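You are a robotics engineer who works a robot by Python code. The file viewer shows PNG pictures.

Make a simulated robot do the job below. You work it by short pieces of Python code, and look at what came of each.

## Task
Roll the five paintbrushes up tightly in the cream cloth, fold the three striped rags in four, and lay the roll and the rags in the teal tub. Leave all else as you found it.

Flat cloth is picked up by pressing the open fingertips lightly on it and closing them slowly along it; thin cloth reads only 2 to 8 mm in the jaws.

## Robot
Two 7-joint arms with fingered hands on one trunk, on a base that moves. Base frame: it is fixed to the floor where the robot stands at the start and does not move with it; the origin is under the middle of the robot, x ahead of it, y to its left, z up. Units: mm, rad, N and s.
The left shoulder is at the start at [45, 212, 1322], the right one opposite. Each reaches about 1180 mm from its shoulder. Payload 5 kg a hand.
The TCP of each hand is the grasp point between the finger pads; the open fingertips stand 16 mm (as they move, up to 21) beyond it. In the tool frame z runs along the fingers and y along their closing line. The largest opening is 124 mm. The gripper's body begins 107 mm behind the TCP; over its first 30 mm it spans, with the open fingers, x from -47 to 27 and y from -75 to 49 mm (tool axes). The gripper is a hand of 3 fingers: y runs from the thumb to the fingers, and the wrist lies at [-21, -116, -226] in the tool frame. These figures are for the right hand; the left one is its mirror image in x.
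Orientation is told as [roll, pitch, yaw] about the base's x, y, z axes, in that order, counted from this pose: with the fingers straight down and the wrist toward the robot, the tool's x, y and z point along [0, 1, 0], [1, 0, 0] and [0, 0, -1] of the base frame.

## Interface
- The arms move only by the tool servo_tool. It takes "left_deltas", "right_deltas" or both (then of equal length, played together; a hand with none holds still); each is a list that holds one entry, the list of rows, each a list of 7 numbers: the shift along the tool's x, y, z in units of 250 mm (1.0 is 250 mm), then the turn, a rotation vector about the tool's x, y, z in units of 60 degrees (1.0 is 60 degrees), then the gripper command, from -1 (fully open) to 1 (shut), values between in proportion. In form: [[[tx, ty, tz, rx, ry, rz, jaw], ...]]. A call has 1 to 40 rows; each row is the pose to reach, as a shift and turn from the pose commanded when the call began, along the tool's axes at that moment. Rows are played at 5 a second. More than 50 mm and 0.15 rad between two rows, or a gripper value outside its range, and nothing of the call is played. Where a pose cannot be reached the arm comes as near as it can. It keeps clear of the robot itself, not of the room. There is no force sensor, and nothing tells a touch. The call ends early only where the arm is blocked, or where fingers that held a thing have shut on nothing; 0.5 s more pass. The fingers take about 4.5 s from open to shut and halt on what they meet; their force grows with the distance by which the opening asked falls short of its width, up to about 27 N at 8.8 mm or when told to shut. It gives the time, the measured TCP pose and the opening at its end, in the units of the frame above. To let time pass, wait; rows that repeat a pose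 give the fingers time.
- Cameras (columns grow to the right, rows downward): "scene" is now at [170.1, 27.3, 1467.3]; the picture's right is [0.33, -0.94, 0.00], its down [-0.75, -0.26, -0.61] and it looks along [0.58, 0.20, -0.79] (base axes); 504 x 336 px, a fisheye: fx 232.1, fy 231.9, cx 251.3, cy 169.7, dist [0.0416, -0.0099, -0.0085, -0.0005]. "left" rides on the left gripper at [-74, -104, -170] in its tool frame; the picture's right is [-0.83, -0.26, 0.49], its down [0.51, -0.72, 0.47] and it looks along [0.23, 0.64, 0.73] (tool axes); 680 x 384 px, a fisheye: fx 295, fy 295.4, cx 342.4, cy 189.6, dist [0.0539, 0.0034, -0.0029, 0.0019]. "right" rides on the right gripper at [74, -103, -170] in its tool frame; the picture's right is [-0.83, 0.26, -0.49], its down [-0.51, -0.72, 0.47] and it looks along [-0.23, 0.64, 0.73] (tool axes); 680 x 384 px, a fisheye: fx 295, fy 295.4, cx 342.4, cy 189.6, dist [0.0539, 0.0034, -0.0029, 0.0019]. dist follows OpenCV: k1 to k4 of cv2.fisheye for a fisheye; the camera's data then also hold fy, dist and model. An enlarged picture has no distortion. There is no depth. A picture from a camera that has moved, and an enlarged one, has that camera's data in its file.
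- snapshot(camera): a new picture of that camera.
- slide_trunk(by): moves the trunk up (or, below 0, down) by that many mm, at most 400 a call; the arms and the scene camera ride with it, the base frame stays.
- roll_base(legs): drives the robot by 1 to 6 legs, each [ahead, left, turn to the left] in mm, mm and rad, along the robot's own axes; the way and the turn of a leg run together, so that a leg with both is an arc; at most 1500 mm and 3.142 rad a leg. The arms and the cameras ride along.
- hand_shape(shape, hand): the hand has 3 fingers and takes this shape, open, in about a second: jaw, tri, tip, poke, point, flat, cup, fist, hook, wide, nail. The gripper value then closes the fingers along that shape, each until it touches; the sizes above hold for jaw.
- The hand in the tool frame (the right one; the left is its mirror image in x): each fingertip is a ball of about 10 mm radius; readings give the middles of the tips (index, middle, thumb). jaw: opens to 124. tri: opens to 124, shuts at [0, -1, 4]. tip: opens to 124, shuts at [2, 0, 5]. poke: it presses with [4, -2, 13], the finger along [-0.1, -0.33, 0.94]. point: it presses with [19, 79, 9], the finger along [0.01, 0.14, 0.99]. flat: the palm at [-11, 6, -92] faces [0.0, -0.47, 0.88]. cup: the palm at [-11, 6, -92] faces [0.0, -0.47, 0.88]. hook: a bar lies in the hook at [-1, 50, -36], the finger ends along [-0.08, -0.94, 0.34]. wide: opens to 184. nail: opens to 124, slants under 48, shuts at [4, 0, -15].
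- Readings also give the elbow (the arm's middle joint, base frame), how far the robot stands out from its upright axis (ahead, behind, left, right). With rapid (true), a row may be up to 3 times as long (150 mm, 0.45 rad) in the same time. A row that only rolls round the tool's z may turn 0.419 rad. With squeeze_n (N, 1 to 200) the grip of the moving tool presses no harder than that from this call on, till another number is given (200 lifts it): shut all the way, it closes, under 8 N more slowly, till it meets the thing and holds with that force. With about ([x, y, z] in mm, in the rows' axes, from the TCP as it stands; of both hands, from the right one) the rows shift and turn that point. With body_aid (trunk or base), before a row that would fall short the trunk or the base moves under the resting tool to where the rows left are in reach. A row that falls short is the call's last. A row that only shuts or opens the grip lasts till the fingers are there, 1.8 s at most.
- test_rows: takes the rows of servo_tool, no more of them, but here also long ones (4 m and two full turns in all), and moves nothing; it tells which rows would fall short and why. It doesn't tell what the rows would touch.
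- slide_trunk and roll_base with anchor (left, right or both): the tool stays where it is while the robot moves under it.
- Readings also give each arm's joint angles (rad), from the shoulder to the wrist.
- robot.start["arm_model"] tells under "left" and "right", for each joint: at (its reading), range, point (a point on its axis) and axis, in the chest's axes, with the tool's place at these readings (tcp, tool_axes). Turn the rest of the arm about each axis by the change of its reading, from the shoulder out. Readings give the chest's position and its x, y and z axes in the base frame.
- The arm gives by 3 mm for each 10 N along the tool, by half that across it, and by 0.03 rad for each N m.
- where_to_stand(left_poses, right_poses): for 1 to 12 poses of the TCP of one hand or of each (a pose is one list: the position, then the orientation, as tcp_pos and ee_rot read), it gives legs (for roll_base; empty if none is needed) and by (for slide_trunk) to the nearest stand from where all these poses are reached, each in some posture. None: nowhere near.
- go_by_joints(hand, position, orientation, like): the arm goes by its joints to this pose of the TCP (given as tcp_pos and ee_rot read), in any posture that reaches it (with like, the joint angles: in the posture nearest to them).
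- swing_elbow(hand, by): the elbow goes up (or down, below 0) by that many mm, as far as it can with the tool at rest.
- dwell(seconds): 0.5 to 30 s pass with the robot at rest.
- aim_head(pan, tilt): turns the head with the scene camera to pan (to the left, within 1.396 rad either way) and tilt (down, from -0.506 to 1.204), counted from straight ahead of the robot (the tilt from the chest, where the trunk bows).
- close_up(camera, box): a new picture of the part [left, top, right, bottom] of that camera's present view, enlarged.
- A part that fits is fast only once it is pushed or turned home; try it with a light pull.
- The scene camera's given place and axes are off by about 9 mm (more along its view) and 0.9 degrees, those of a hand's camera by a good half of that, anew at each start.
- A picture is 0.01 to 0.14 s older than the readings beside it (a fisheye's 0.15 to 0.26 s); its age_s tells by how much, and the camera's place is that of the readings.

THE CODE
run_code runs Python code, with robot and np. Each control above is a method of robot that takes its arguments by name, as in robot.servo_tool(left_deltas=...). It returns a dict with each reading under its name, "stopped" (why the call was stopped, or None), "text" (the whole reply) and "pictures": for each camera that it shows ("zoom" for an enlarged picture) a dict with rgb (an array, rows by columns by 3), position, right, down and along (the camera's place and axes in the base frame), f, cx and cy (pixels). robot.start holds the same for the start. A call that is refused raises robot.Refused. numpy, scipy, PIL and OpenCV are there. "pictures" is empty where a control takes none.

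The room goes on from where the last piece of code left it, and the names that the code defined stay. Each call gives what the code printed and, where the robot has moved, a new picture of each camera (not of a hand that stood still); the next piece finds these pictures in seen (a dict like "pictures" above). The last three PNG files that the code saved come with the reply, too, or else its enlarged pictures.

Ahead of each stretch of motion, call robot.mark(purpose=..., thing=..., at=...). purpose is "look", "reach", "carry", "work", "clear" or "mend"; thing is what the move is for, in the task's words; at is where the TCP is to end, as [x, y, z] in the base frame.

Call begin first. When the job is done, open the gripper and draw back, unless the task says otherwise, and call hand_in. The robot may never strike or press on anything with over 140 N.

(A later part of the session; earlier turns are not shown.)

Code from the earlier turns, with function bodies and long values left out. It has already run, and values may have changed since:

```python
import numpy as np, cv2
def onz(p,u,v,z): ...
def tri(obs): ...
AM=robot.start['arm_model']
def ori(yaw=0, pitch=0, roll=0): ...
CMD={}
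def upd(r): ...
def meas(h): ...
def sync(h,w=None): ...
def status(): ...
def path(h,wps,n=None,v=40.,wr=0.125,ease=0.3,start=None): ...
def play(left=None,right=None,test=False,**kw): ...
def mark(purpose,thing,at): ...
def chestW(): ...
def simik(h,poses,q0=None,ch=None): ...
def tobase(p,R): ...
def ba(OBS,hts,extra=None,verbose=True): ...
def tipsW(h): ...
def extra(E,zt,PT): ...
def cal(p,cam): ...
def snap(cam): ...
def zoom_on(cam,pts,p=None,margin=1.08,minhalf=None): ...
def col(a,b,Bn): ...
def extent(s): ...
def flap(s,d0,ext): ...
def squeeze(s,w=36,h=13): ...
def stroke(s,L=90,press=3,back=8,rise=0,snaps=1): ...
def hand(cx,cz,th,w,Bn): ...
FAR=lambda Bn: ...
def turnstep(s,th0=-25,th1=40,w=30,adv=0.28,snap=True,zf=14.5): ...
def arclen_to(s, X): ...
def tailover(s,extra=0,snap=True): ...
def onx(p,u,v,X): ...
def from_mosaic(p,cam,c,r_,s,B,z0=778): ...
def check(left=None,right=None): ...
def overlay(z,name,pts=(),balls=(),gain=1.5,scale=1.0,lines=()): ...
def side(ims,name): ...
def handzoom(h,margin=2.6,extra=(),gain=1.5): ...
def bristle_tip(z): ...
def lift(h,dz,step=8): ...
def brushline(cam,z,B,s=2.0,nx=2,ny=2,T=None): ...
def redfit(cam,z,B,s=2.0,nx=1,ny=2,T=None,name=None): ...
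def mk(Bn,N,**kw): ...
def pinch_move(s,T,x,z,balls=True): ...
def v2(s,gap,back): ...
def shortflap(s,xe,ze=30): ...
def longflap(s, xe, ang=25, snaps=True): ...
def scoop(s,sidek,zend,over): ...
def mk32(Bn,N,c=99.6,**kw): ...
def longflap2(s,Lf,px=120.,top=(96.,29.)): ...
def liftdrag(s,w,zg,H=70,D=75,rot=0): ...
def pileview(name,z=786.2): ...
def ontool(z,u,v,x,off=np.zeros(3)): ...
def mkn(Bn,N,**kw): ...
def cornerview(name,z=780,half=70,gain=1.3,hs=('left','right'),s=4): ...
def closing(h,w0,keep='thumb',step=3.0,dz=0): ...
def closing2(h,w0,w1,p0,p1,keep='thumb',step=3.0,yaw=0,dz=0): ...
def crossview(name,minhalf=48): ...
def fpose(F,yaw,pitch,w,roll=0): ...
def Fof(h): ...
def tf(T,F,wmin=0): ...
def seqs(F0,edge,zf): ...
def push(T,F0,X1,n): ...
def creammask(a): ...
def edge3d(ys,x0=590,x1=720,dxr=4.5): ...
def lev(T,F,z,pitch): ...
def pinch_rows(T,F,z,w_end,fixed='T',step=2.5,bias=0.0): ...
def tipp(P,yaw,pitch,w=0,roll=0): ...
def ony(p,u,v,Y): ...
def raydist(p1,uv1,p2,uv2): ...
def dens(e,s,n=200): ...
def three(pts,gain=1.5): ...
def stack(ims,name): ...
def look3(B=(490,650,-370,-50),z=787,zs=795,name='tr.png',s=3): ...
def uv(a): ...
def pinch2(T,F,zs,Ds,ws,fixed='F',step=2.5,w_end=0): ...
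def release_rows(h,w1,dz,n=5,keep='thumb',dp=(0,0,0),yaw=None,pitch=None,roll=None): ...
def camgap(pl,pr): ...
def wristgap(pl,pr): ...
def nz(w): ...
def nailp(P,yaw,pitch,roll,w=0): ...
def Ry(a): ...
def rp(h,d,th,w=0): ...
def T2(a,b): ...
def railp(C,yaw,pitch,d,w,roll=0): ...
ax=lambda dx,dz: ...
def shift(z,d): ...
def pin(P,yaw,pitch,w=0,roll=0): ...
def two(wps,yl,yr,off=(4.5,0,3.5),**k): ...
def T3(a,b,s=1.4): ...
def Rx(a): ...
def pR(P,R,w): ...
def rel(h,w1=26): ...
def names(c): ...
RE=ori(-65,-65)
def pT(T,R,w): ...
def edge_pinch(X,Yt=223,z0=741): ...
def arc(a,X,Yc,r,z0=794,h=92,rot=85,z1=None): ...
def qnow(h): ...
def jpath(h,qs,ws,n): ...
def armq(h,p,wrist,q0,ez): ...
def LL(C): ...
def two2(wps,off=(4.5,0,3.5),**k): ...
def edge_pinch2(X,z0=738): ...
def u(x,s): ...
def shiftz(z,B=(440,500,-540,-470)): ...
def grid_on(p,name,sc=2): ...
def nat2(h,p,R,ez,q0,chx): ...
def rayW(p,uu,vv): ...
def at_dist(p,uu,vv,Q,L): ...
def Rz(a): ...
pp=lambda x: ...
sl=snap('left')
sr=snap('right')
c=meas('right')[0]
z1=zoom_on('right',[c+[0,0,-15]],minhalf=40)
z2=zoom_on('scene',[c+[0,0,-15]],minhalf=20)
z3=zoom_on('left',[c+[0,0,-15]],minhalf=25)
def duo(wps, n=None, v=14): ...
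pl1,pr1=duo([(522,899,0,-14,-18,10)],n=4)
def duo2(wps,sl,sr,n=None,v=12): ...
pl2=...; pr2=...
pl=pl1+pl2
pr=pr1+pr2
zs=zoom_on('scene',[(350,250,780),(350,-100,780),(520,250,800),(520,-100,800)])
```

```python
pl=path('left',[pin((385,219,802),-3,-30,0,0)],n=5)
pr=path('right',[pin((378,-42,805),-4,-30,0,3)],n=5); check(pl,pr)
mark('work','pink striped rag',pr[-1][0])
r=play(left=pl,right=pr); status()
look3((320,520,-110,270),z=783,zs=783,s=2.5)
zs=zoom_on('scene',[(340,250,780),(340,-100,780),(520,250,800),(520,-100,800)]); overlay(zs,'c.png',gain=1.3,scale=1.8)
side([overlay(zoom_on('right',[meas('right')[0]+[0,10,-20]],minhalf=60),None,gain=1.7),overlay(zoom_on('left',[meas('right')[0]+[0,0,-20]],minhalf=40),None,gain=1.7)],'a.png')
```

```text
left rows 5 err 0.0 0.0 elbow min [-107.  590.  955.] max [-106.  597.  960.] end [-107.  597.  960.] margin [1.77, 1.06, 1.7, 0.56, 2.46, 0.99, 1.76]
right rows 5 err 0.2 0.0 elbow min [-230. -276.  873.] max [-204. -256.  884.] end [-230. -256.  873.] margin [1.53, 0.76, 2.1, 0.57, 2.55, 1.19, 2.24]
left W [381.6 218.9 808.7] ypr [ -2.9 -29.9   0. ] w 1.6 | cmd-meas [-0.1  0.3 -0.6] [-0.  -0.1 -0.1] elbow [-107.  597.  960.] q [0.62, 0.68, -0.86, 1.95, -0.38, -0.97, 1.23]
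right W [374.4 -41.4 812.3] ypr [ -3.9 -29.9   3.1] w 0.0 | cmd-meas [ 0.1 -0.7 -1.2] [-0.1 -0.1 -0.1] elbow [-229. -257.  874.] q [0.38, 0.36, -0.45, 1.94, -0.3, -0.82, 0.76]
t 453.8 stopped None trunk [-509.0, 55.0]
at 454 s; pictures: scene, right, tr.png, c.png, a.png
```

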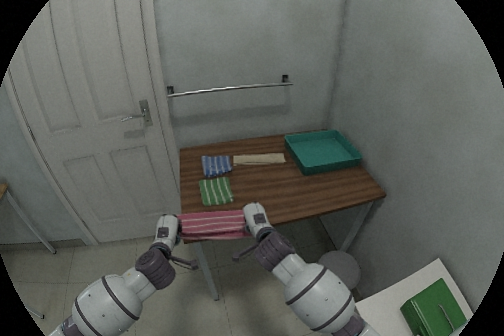

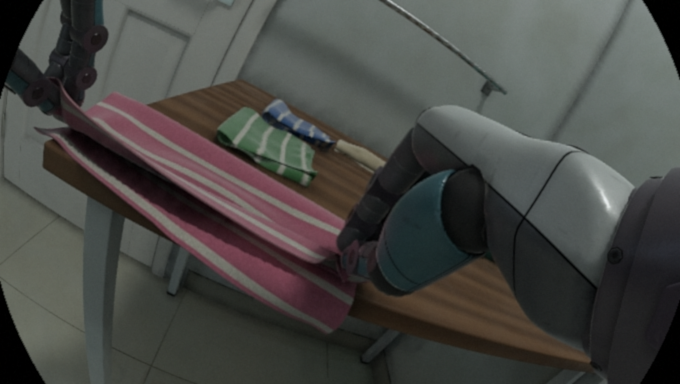

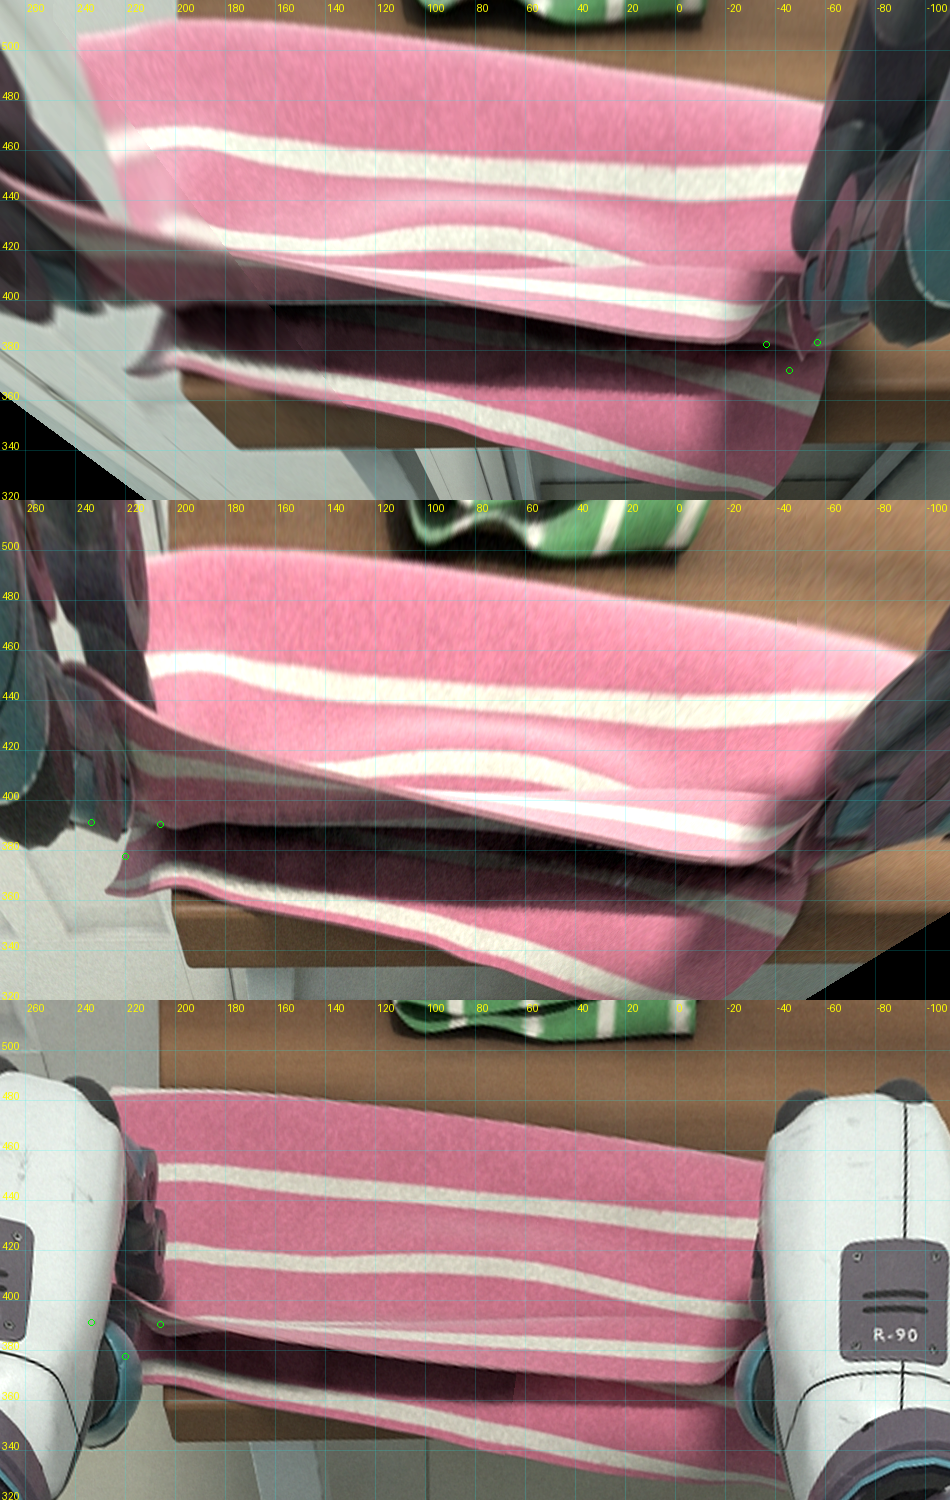

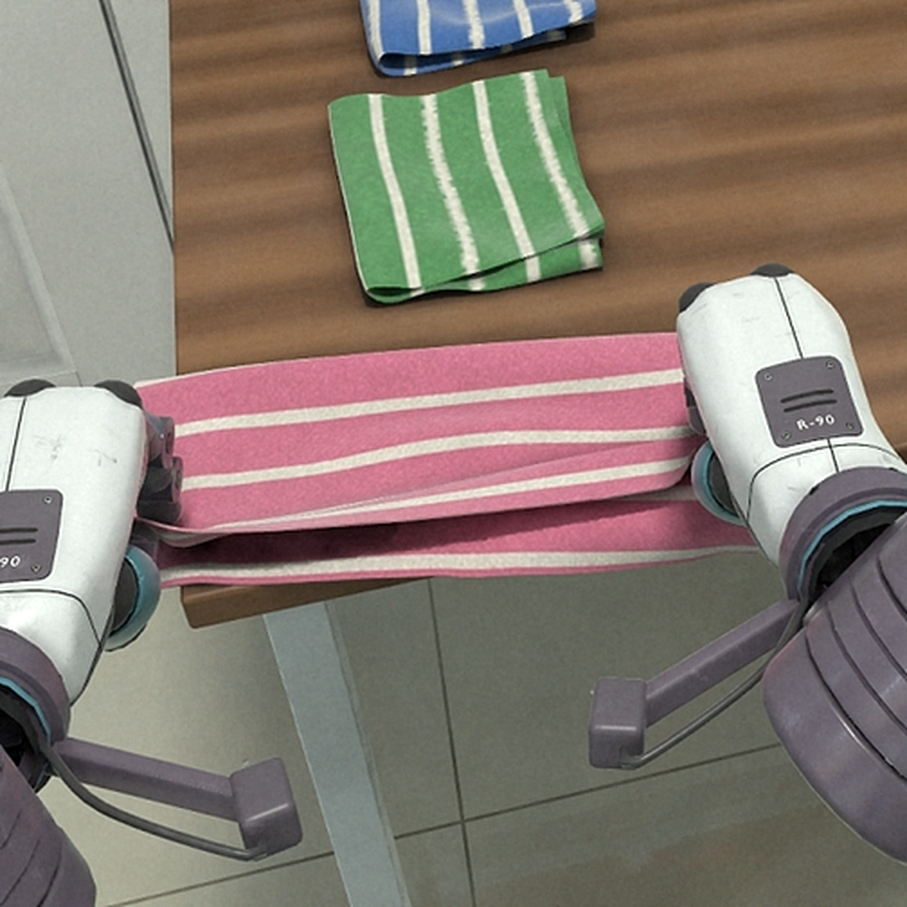

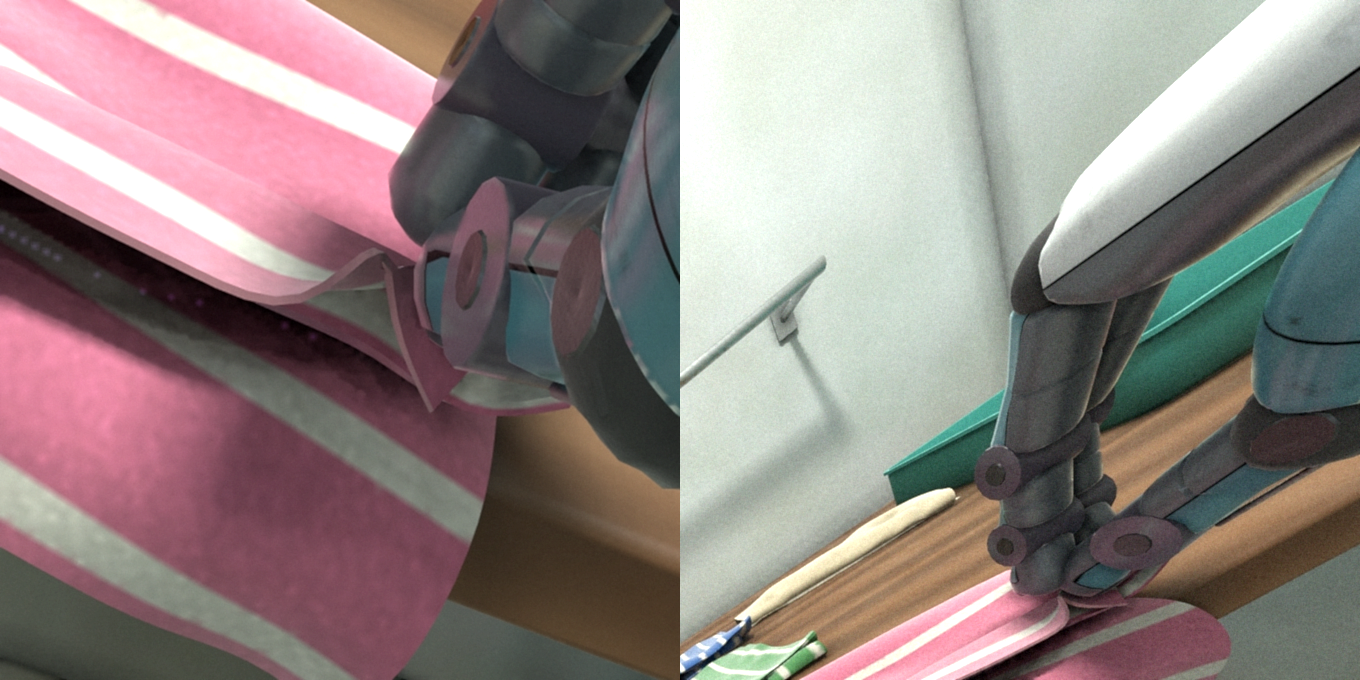

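```python
pl=rel('left'); pr=rel('right',30)
pl+=path('left',[[pl[-1][0]+[-10,10,12],ori(-8,-22),34],[pl[-1][0]+[-8,35,30],ori(-20,-30),44]],n=6,start=pl[-1])
pr+=path('right',[[pr[-1][0]+[-4,-3,14],ori(-4,-18),32],[pr[-1][0]+[12,-3,38],ori(-4,-12),28]],n=6,start=pr[-1])
check(pl,pr)
mark('clear','pink striped rag',pl[-1][0])
r=play(left=pl,right=pr); status()
look3((320,520,-110,270),z=783,zs=783,s=2.5)
zs=zoom_on('scene',[(340,250,780),(340,-100,780),(520,250,800),(520,-100,800)]); overlay(zs,'c.png',gain=1.3,scale=1.8)
```

```text
left rows 11 err 0.0 0.0 elbow min [-128.  600.  963.] max [ -91.  683. 1034.] end [-128.  683. 1034.] margin [1.77, 1.09, 1.69, 0.46, 2.53, 0.91, 1.79]
right rows 11 err 0.3 0.0 elbow min [-227. -273.  875.] max [-157. -261.  892.] end [-157. -268.  892.] margin [1.53, 0.77, 2.09, 0.48, 2.59, 0.71, 2.25]
left W [348.5 254.5 839.5] ypr [-20.2 -30.    0.1] w 43.8 | cmd-meas [ 0.9  0.3 -0.1] [-0.1  0.1  0.1] elbow [-126.  685. 1037.] q [0.63, 0.93, -0.87, 2.05, -0.18, -0.65, 1.14]
right W [359.9 -44.  850.3] ypr [ -3.8 -12.2   0. ] w 28.6 | cmd-meas [ 0.5 -0.2 -0.6] [ 0.   0.2 -0.2] elbow [-157. -269.  892.] q [0.54, 0.38, -0.47, 2.01, -0.01, -1.29, 0.61]
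t 456.6 stopped None trunk [-509.0, 55.0]
at 457 s; pictures: scene, right, left, tr.png, c.png
```

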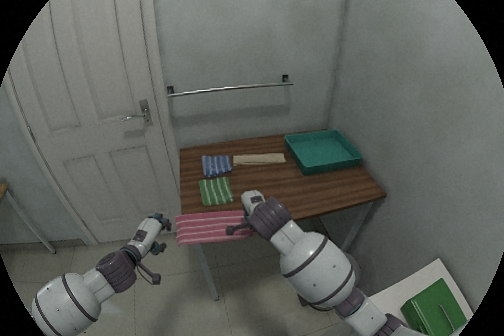

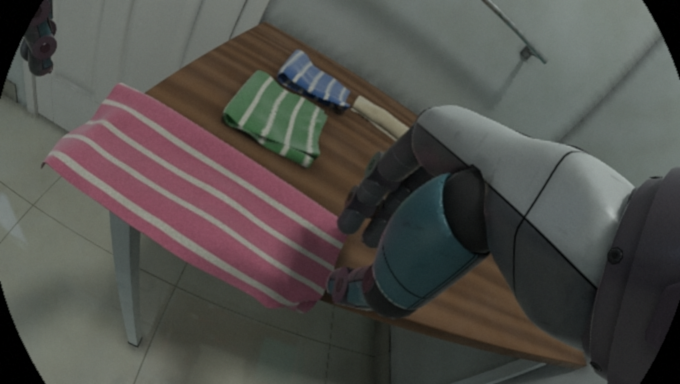

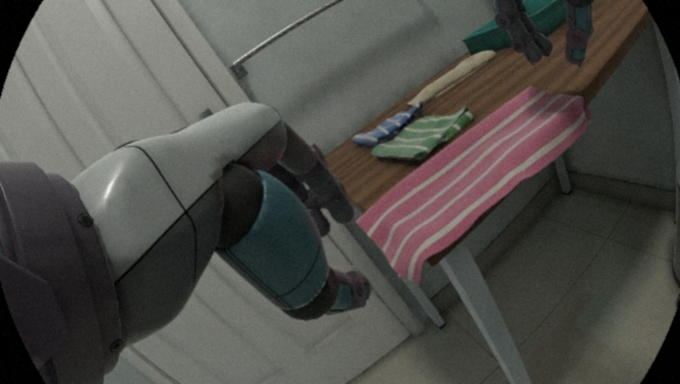

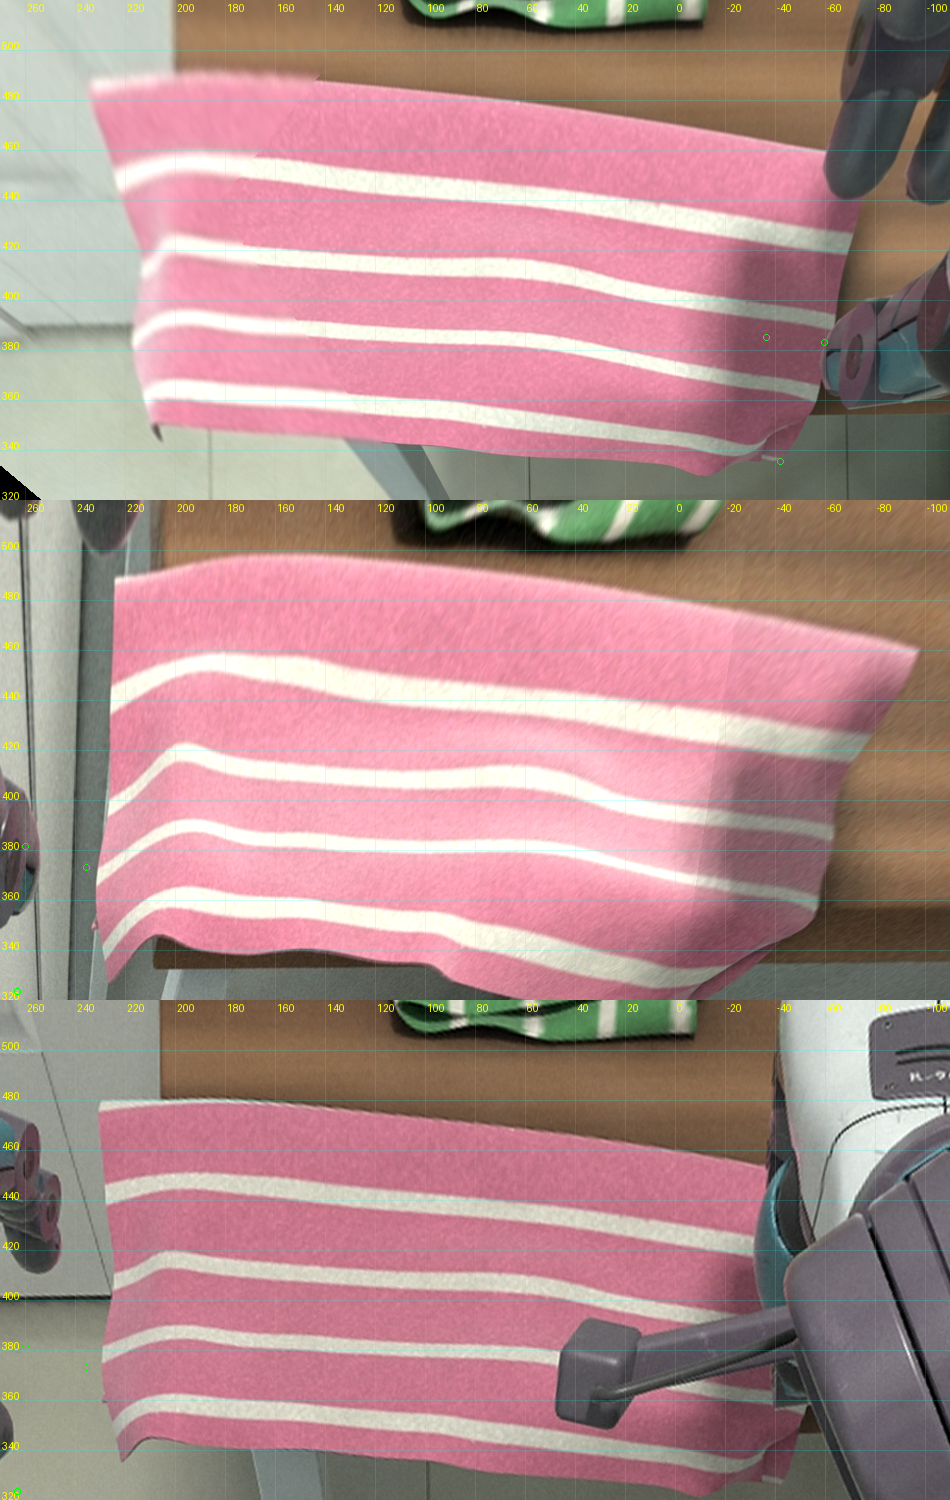

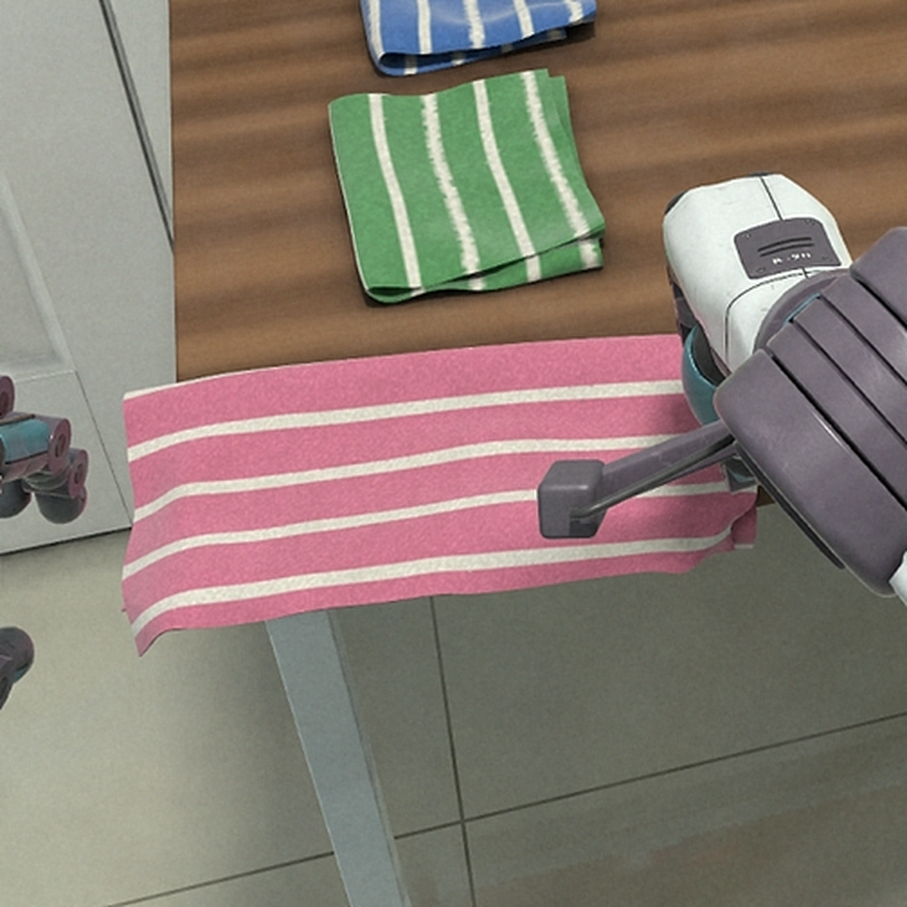

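```python
zl,zr,zs=three([(320,0,770),(400,-70,785),(320,-70,750),(400,0,785)])
```

```text
at 457 s; pictures: a.png, b.png, c.png
```

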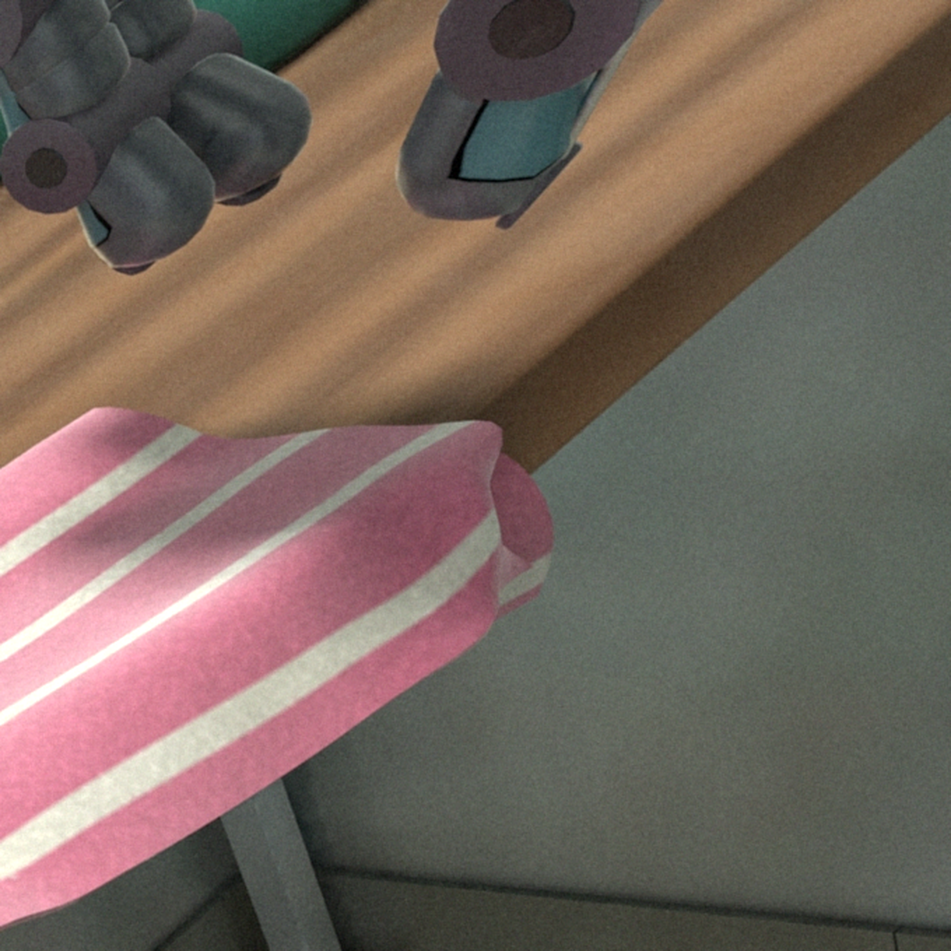

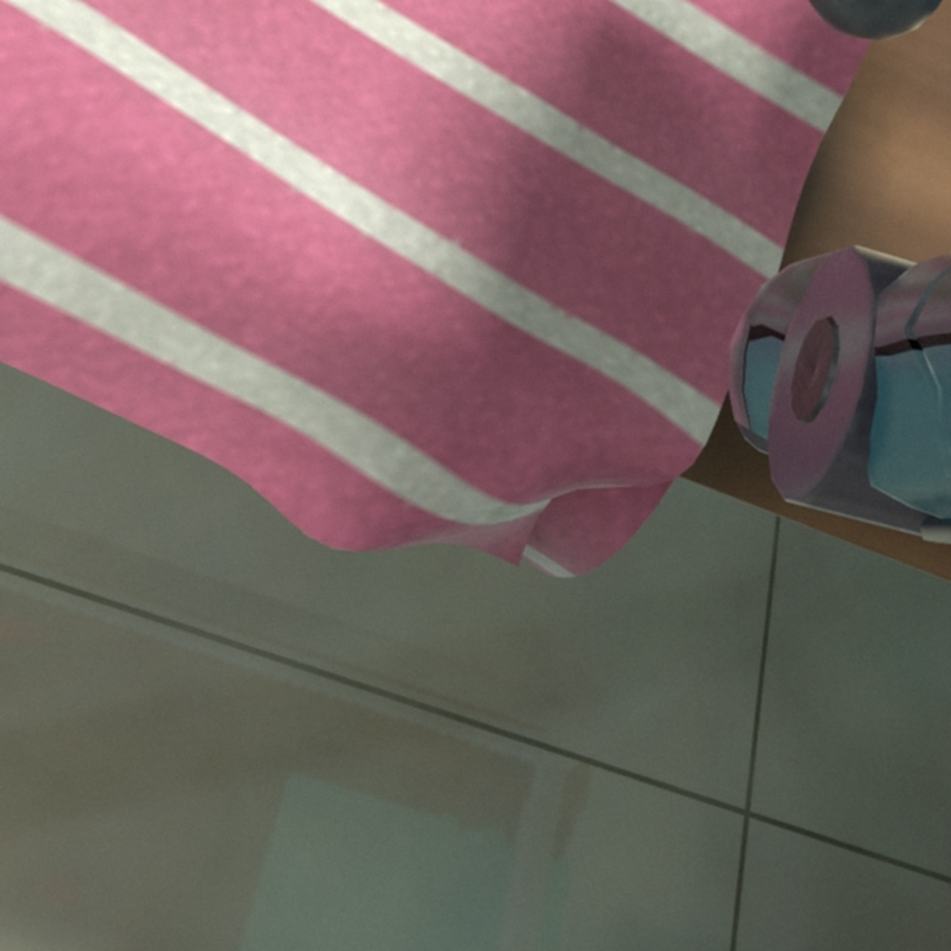

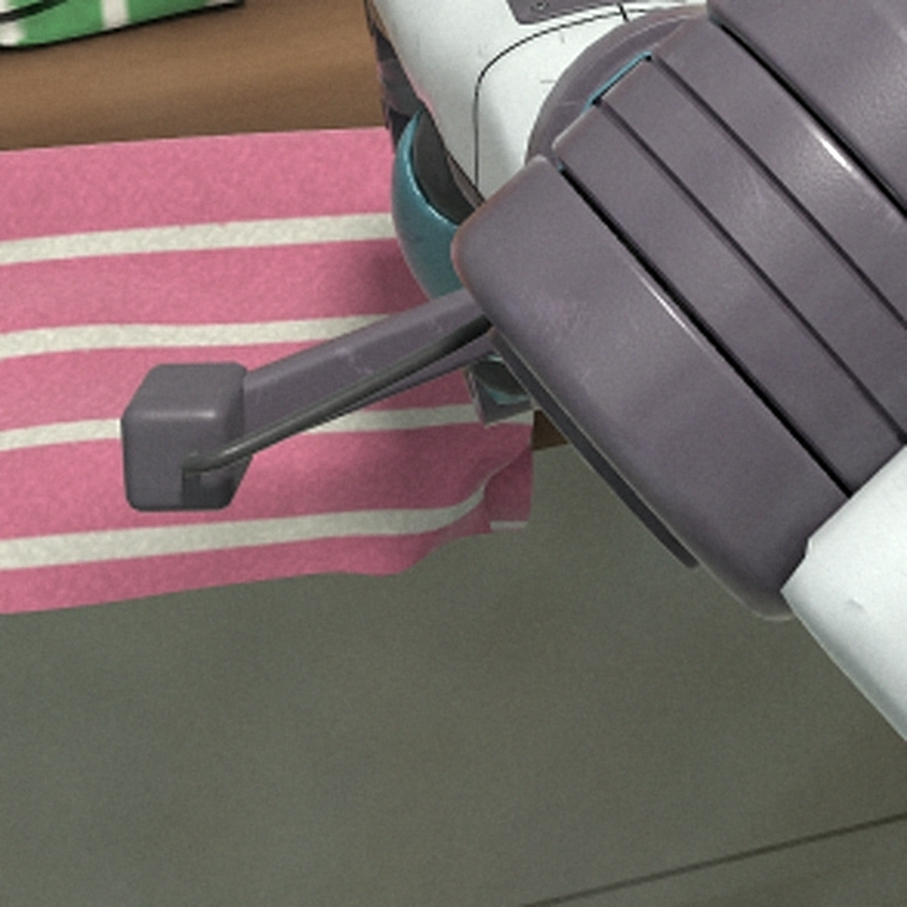

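```python
P1=np.array([412,-18,800.5])
pr=path('right',[[P1+[-8,-3,18],ori(-4,-4),18],[P1,ori(-4,-2),14]],n=7)
pr+=path('right',[[P1+[38,4,0],ori(3,-2),14]],n=7,start=pr[-1])
pl=path('left',[pT((375,290,790),ori(-45,-50),52),pT((410,268,756),RE,56)],n=len(pr))
check(pl,pr); print(round(camgap(pl,pr)))
o=simik('left',pl); print([o[i][0].round(2).tolist() for i in (0,4,8,13)])
a=path('left',[pT((425,216,738),RE,62)],n=5,start=pl[-1])+path('left',[pT((425,218,786),RE,0)],n=5,start=pT((425,216,738),RE,62))+[arc(t,425,88,130,rot=95) for t in range(10,181,10)]
check(pl+a,None); o=simik('left',pl+a); print([o[i][0][4:].round(2).tolist() for i in range(14,len(o),3)])
```

```text
left rows 14 err 0.2 0.0 elbow min [-170.  561.  946.] max [ -81.  692. 1040.] end [-81. 561. 946.] margin [1.59, 0.98, 1.71, 0.48, 2.41, 0.95, 1.76]
right rows 14 err 0.2 0.0 elbow min [-148. -264.  892.] max [ -59. -227.  918.] end [ -59. -230.  918.] margin [1.71, 0.69, 2.05, 0.53, 2.67, 0.66, 2.4]
233
[[0.62, 0.94, -0.86, 2.03, -0.19, -0.6, 1.15], [0.48, 0.9, -0.67, 1.85, -0.4, -0.08, 1.24], [0.47, 0.74, -0.5, 1.54, -0.44, 0.52, 1.14], [0.66, 0.58, -0.53, 1.12, -0.41, 1.06, 1.06]]
left rows 42 err 4.0 0.031 elbow min [-170.  203.  935.] max [ 208.  692. 1433.] end [ 202.  203. 1372.] margin [0.78, 0.24, 0.01, 0.48, 1.35, 0.95, 0.43]
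[[-0.42, 1.06, 1.05], [-0.44, 1.04, 1.03], [-0.44, 1.02, 1.04], [-0.43, 1.01, 1.06], [-0.62, 0.68, 1.26], [-0.94, 0.37, 1.67], [-1.51, 0.04, 2.58], [-0.27, -0.22, 1.79], [0.87, -0.28, 0.74], [1.37, -0.51, 0.22]]
at 457 s; pictures: none, as the robot has not moved
```

```python
def trial(mid,REx,rot=95,show=True):
    pl=path('left',mid+[pT((412,268,752),REx,56)],n=16)
    a=path('left',[pT((425,216,738),REx,62)],n=5,start=pl[-1])+path('left',[pT((425,218,786),REx,0)],n=5,start=pT((425,216,738),REx,62))
    a+=[pR((425,88+130*np.cos(np.radians(t)),794+92*np.sin(np.radians(t))),Rx(t*rot/180)@REx,0) for t in range(10,181,10)]
    check(pl+a,None); o=simik('left',pl+a); print('  ',[o[i][0][4:].round(1).tolist()+[int(o[i][1][3][2])] for i in range(0,len(o),4)],o[-1][0].round(2))
for nm,mid,REx in (('yaw first',[pT((375,290,810),ori(-60,-22),52)],RE),('yaw first b',[pT((380,290,830),ori(-45,-10),52),pT((395,290,790),ori(-70,-35),52)],RE),
                   ('RE55',[pT((380,290,830),ori(-45,-10),52),pT((395,290,790),ori(-65,-30),52)],ori(-65,-55)),
                   ('RE50/60',[pT((380,290,830),ori(-40,-10),52),pT((395,290,790),ori(-55,-30),52)],ori(-50,-58))):
    print(nm); trial(mid,REx)
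```

```text
yaw first
left rows 44 err 0.3 0.0 elbow min [-121.  247. 1044.] max [ 219.  716. 1355.] end [ 214.  247. 1337.] margin [0.96, 0.34, 0.18, 0.48, 1.6, 0.84, 1.88]
   [[-0.1, -0.6, 1.1, 1044], [0.4, -0.2, 0.8, 1149], [0.6, 0.3, 0.6, 1247], [0.7, 0.9, 0.5, 1147], [0.8, 1.2, 0.4, 1098], [0.8, 1.1, 0.4, 1083], [0.8, 1.1, 0.4, 1097], [0.7, 0.7, 0.4, 1174], [0.7, 0.2, 0.4, 1242], [0.7, -0.3, 0.4, 1306], [1.0, -0.5, 0.3, 1354]] [ 2.  -0.1 -2.4  1.4  1.3 -0.7  0.1]
yaw first b
left rows 44 err 30.0 0.45 elbow min [-115.  309.  945.] max [ 219.  703. 1432.] end [ 219.  309. 1359.] margin [0.78, 0.46, 0.01, 0.48, 0.0, 0.95, 0.84]
   [[-0.1, -0.6, 1.1, 1047], [0.8, -0.4, 0.4, 1174], [2.3, -0.4, -1.3, 1118], [2.7, -0.9, -2.0, 996], [2.8, -1.0, -2.1, 954], [2.8, -1.0, -2.2, 945], [2.8, -1.0, -2.1, 950], [2.6, -0.7, -2.0, 1007], [2.2, -0.2, -1.3, 1151], [2.6, 0.2, -1.2, 1411], [2.9, 0.1, -1.4, 1402]] [ 2.   0.1 -2.6  1.4  2.9 -0.1 -1.5]
RE55
left rows 44 err 52.5 0.616 elbow min [-116.  330.  963.] max [ 219.  703. 1439.] end [ 219.  330. 1362.] margin [0.76, 0.5, 0.0, 0.48, 0.0, 1.13, 0.98]
   [[-0.1, -0.6, 1.1, 1045], [0.7, -0.5, 0.5, 1157], [2.1, -0.3, -1.0, 1161], [2.6, -0.7, -1.8, 1020], [2.7, -0.9, -2.0, 974], [2.7, -0.8, -2.0, 963], [2.7, -0.8, -2.0, 971], [2.5, -0.5, -1.7, 1049], [1.8, 0.0, -0.7, 1295], [2.9, 0.2, -1.3, 1436], [2.9, -0.0, -1.3, 1403]] [ 2.   0.1 -2.6  1.4  2.9 -0.  -1.5]
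RE50/60
left rows 44 err 59.8 0.566 elbow min [-116.  348. 1046.] max [ 220.  701. 1418.] end [ 220.  348. 1325.] margin [0.81, 0.54, 0.0, 0.48, 0.01, 1.06, 1.22]
   [[-0.1, -0.6, 1.1, 1045], [0.7, -0.5, 0.6, 1149], [1.2, 0.2, 0.1, 1251], [1.2, 0.7, 0.1, 1186], [1.2, 0.9, 0.1, 1142], [1.2, 0.9, 0.0, 1125], [1.2, 0.9, 0.0, 1140], [1.4, 0.5, -0.3, 1193], [2.5, 0.4, -1.4, 1284], [2.9, 0.6, -1.4, 1413], [2.9, 0.5, -1.5, 1375]] [ 1.9  0.1 -2.6  1.6  2.9  0.6 -1.8]
at 457 s; pictures: none, as the robot has not moved
```

```python
def trial2(mid,REx,dxy,ez,rot=95,X=425):
    ch=chestW(); chx=(ch[0]+[dxy[0],dxy[1],0],ch[1])
    st=[CMD['left'][0]+[0,0,0],CMD['left'][1],44]
    q0,el,c=nat2('left',st[0],st[1],ez,qnow('left'),chx)
    pl=path('left',mid+[pT((X-13,268,752),REx,56)],n=16)
    a=path('left',[pT((X,216,738),REx,62)],n=5,start=pl[-1])+path('left',[pT((X,218,786),REx,0)],n=5,start=pT((X,216,738),REx,62))
    a+=[pR((X,88+130*np.cos(np.radians(t)),794+92*np.sin(np.radians(t))),Rx(t*rot/180)@REx,0) for t in range(10,181,10)]
    o=simik('left',pl+a,q0=q0,ch=chx); q=np.array([k[0] for k in o]); el=np.array([k[1][3] for k in o]); rg=np.array(AM['left']['range'])
    print(dxy,ez,'err',round(max(k[2] for k in o),1),'marg',np.minimum(q-rg[:,0],rg[:,1]-q).min(0).round(1),'elz',el[:,2].min().round(),el[:,2].max().round(),'q6',q[::4,5].round(1),'end',q[-1].round(1),'dq',np.abs(np.diff(q,axis=0)).max().round(2))
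for nm,mid,REx in (('direct',[pT((385,290,790),ori(-45,-50),52)],RE),('yaw first',[pT((380,290,830),ori(-45,-10),52),pT((395,290,790),ori(-70,-35),52)],RE),('yaw first 55',[pT((380,290,830),ori(-40,-10),52),pT((395,290,790),ori(-60,-35),52)],ori(-52,-62))):
    print(nm)
    for dxy in ((0,0),(150,-50),(290,-100)):
        for ez in (870,950): trial2(mid,REx,dxy,ez)
```

```text
direct
(0, 0) 870 err 0.2 marg [0.8 0.2 0.  0.5 1.5 0.9 2.2] elz 873.0 1414.0 q6 [-0.7 -0.3  0.5  0.9  1.1  1.1  1.   0.6  0.1 -0.2 -0.3] end [ 2.1 -0.2 -2.6  1.4  1.4 -0.5  0.2] dq 0.38
(0, 0) 950 err 0.2 marg [0.8 0.2 0.  0.5 1.5 1.  1.5] elz 954.0 1426.0 q6 [-0.6 -0.2  0.3  0.8  1.   1.   1.   0.6  0.1 -0.2 -0.3] end [ 2.1 -0.2 -2.6  1.4  1.4 -0.5  0.2] dq 0.33
(150, -50) 870 err 0.2 marg [1.1 0.4 1.7 0.2 0.8 0.4 1.2] elz 857.0 900.0 q6 [-0.9 -0.7 -0.9 -1.2 -1.3 -1.3 -1.3 -1.1 -1.  -1.3 -1.5] end [ 0.8  0.1 -0.9  1.8  0.2 -1.6 -0.6] dq 0.16
(150, -50) 950 err 0.2 marg [0.8 0.3 0.  0.2 2.  1.  1.8] elz 955.0 1442.0 q6 [-0.5 -0.1  0.4  0.8  1.   0.9  0.9  0.6  0.  -0.4 -0.6] end [ 2.1 -0.1 -2.5  1.8  0.9 -0.7  0.8] dq 0.32
(290, -100) 870 err 0.1 marg [0.9 0.  1.9 0.1 0.9 0.3 1.3] elz 846.0 919.0 q6 [-1.2 -1.3 -1.4 -1.6 -1.7 -1.7 -1.7 -1.6 -1.5 -1.6 -1.6] end [ 0.2 -0.1 -0.6  2.1 -0.3 -1.7 -1.1] dq 0.16
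(290, -100) 950 err 0.2 marg [0.7 0.4 1.7 0.1 0.7 0.3 1.2] elz 853.0 950.0 q6 [-0.8 -0.8 -1.  -1.3 -1.4 -1.4 -1.4 -1.2 -1.  -1.3 -1.6] end [ 0.4  0.2 -0.8  2.1 -0.1 -1.7 -0.7] dq 0.18
yaw first
(0, 0) 870 err 0.1 marg [1.4 0.5 1.5 0.5 0.7 0.6 1.1] elz 875.0 1007.0 q6 [-0.7 -1.  -0.9 -1.1 -1.2 -1.2 -1.2 -1.  -0.8 -1.  -1.3] end [ 1.1  0.1 -1.1  1.4  0.4 -1.4 -0.6] dq 0.23
(0, 0) 950 err 0.2 marg [1.5 0.6 0.9 0.5 0.3 0.9 1. ] elz 921.0 1145.0 q6 [-0.6 -0.6 -0.6 -0.9 -1.1 -1.1 -1.  -0.7 -0.4 -0.6 -1. ] end [ 1.5  0.2 -1.7  1.4  0.8 -1.1 -0.2] dq 0.4
(150, -50) 870 err 0.1 marg [1.1 0.4 1.8 0.2 0.9 0.4 1.3] elz 847.0 877.0 q6 [-0.9 -1.3 -1.3 -1.4 -1.5 -1.4 -1.4 -1.3 -1.3 -1.4 -1.6] end [ 0.6  0.  -0.8  1.8  0.  -1.6 -0.8] dq 0.16
(150, -50) 950 err 0.2 marg [1.  0.7 1.3 0.2 0.3 0.5 1. ] elz 905.0 1112.0 q6 [-0.6 -0.7 -0.5 -0.9 -1.1 -1.  -1.  -0.7 -0.3 -0.9 -1.3] end [ 1.1  0.3 -1.3  1.8  0.4 -1.5 -0.3] dq 0.42
(290, -100) 870 err 0.2 marg [1.  0.  1.9 0.1 1.  0.2 1.4] elz 846.0 914.0 q6 [-1.2 -1.6 -1.7 -1.8 -1.8 -1.8 -1.8 -1.7 -1.6 -1.6 -1.6] end [ 0.2 -0.1 -0.6  2.1 -0.3 -1.6 -1.2] dq 0.16
(290, -100) 950 err 0.2 marg [0.7 0.4 1.8 0.1 0.8 0.3 1.3] elz 846.0 943.0 q6 [-0.8 -1.2 -1.3 -1.4 -1.5 -1.5 -1.5 -1.3 -1.2 -1.4 -1.6] end [ 0.4  0.1 -0.8  2.1 -0.1 -1.7 -0.8] dq 0.17
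yaw first 55
(0, 0) 870 err 0.2 marg [1.4 0.4 1.6 0.5 0.8 0.7 1.2] elz 867.0 950.0 q6 [-0.7 -1.  -0.8 -0.9 -1.  -0.9 -0.9 -0.7 -0.7 -1.  -1.3] end [ 0.9  0.  -1.   1.4  0.  -1.4 -0.6] dq 0.24
(0, 0) 950 err 56.0 marg [0.8 0.6 0.  0.5 0.1 1.2 1. ] elz 893.0 1404.0 q6 [-0.6 -0.7 -0.4 -0.7 -0.8 -0.8 -0.8 -0.4  0.3  0.5  0.4] end [ 2.   0.2 -2.5  1.6  2.8  0.4 -1.7] dq 0.65
(150, -50) 870 err 0.2 marg [1.1 0.3 1.9 0.2 1.  0.6 1.3] elz 844.0 866.0 q6 [-0.9 -1.3 -1.3 -1.2 -1.3 -1.2 -1.2 -1.1 -1.1 -1.3 -1.4] end [ 0.4 -0.1 -0.6  1.9 -0.4 -1.4 -1. ] dq 0.15
(150, -50) 950 err 47.9 marg [0.8 0.7 0.  0.2 0.  1.1 1. ] elz 890.0 1393.0 q6 [-0.6 -0.7 -0.3 -0.7 -0.9 -0.8 -0.8 -0.4  0.3  0.8  0.9] end [ 2.   0.3 -2.6  2.   2.8  0.8 -1.9] dq 0.68
(290, -100) 870 err 0.2 marg [1.  0.  1.8 0.  1.1 0.4 1.3] elz 852.0 919.0 q6 [-1.2 -1.6 -1.6 -1.6 -1.6 -1.6 -1.6 -1.5 -1.5 -1.4 -1.3] end [-0.1 -0.4 -0.5  2.2 -0.6 -1.2 -1.5] dq 0.18
(290, -100) 950 err 0.2 marg [0.7 0.3 1.9 0.  0.8 0.6 1.3] elz 859.0 943.0 q6 [-0.8 -1.3 -1.2 -1.3 -1.3 -1.3 -1.3 -1.2 -1.1 -1.3 -1.4] end [ 0.  -0.1 -0.6  2.2 -0.5 -1.4 -1.2] dq 0.19
at 457 s; pictures: none, as the robot has not moved
```

```python
mark('reach','pink striped rag',CMD['left'][0])
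r=robot.swing_elbow(hand='left',by=-150); upd(r); sync('left',44); sync('right',28); status()
pl=path('left',[pT((372,292,820),ori(-45,-20),50),pT((395,290,788),ori(-68,-40),52),pT((412,268,754),RE,56)],n=16)
pr=path('right',[[P1+[-8,-3,18],ori(-4,-4),18],[P1,ori(-4,-2),14]],n=8)
pr+=path('right',[[P1+[38,4,0],ori(3,-2),14]],n=8,start=pr[-1])
a=path('left',[pT((425,216,738),RE,62)],n=5,start=pl[-1])+path('left',[pT((425,218,786),RE,0)],n=5,start=pT((425,216,738),RE,62))+[arc(t,425,88,130,rot=95) for t in range(10,181,10)]
check(pl+a,None); o=simik('left',pl+a); print([o[i][0][4:].round(1).tolist()+[int(o[i][1][3][2])] for i in range(0,len(o),4)])
check(pl,pr); print(round(camgap(pl,pr)), 'lowest finger z',min((x[0]+x[1]@[0,x[2]/2+9,5])[2] for x in pl),'min tipY',min((x[0]+x[1]@[16,x[2]/2+9,5])[1] for x in pl))
```

```text
left W [349.2 255.1 839.4] ypr [-20.2 -30.1  -0. ] w 43.9 | cmd-meas [0. 0. 0.] [0. 0. 0.] elbow [-243.  519.  885.] q [0.26, 0.44, -0.21, 2.04, 0.3, -0.69, 0.13]
right W [360.2 -43.6 850.4] ypr [ -3.8 -12.2   0.1] w 28.6 | cmd-meas [0. 0. 0.] [0. 0. 0.] elbow [-157. -269.  891.] q [0.54, 0.38, -0.47, 2.01, -0.01, -1.29, 0.61]
t 458.6 stopped None trunk [-509.0, 55.0]
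left rows 44 err 0.2 0.001 elbow min [-232.  340.  892.] max [ 138.  659. 1055.] end [ 138.  340. 1055.] margin [1.43, 0.55, 1.26, 0.48, 0.49, 0.71, 1.05]
[[0.4, -0.7, 0.1, 892], [1.0, -0.6, -0.2, 994], [1.9, -0.7, -1.2, 992], [2.3, -1.0, -1.8, 927], [2.4, -1.2, -1.9, 907], [2.3, -1.1, -2.0, 903], [2.4, -1.1, -1.9, 904], [2.1, -0.8, -1.7, 935], [1.6, -0.6, -1.0, 1013], [1.0, -0.9, -0.5, 1035], [0.7, -1.2, -0.4, 1046]]
left rows 16 err 0.2 0.001 elbow min [-232.  502.  892.] max [ -96.  659. 1018.] end [-96. 502. 909.] margin [1.43, 0.82, 1.96, 0.48, 0.49, 0.84, 1.08]
right rows 16 err 0.3 0.0 elbow min [-151. -265.  892.] max [ -59. -228.  918.] end [ -59. -231.  918.] margin [1.71, 0.69, 2.05, 0.52, 2.67, 0.66, 2.4]
231 lowest finger z 818.4980907469171 min tipY 250.00382119079515
at 459 s; pictures: scene
```

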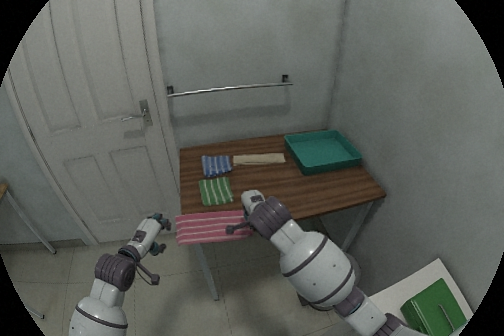

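```python
mark('work','pink striped rag',pr[-1][0])
r=play(left=pl,right=pr); status(); print(tipsW('right').round(1))
look3((320,540,-110,270),z=783,zs=783,s=2.5)
zl=zoom_on('left',[(350,235,775),(500,235,785),(420,180,785),(420,260,745)]); overlay(zl,'a.png',gain=1.6,scale=1.3)
```

```text
left W [415.  261.1 788.1] ypr [-64.7 -65.1  -0. ] w 55.8 | cmd-meas [ 0.   0.4 -1. ] [ 0.1  0.  -0.3] elbow [-99. 490. 902.] q [0.58, 0.38, -0.16, 1.11, 2.32, -1.19, -1.9]
right W [450.3 -15.3 800.6] ypr [ 2.5 -1.5 -0.2] w 12.8 | cmd-meas [-0.3  1.3 -0.1] [ 0.2 -0.5  0.5] elbow [ -57. -229.  918.] q [0.77, 0.29, -0.52, 1.64, 0.19, -1.27, 0.45]
t 462.3 stopped None trunk [-509.0, 55.0]
[[465.5  -5.8 795.5]
 [467.  -30.4 796.7]
 [432.3 -16.1 796.5]]
at 462 s; pictures: scene, right, left, tr.png, a.png
```

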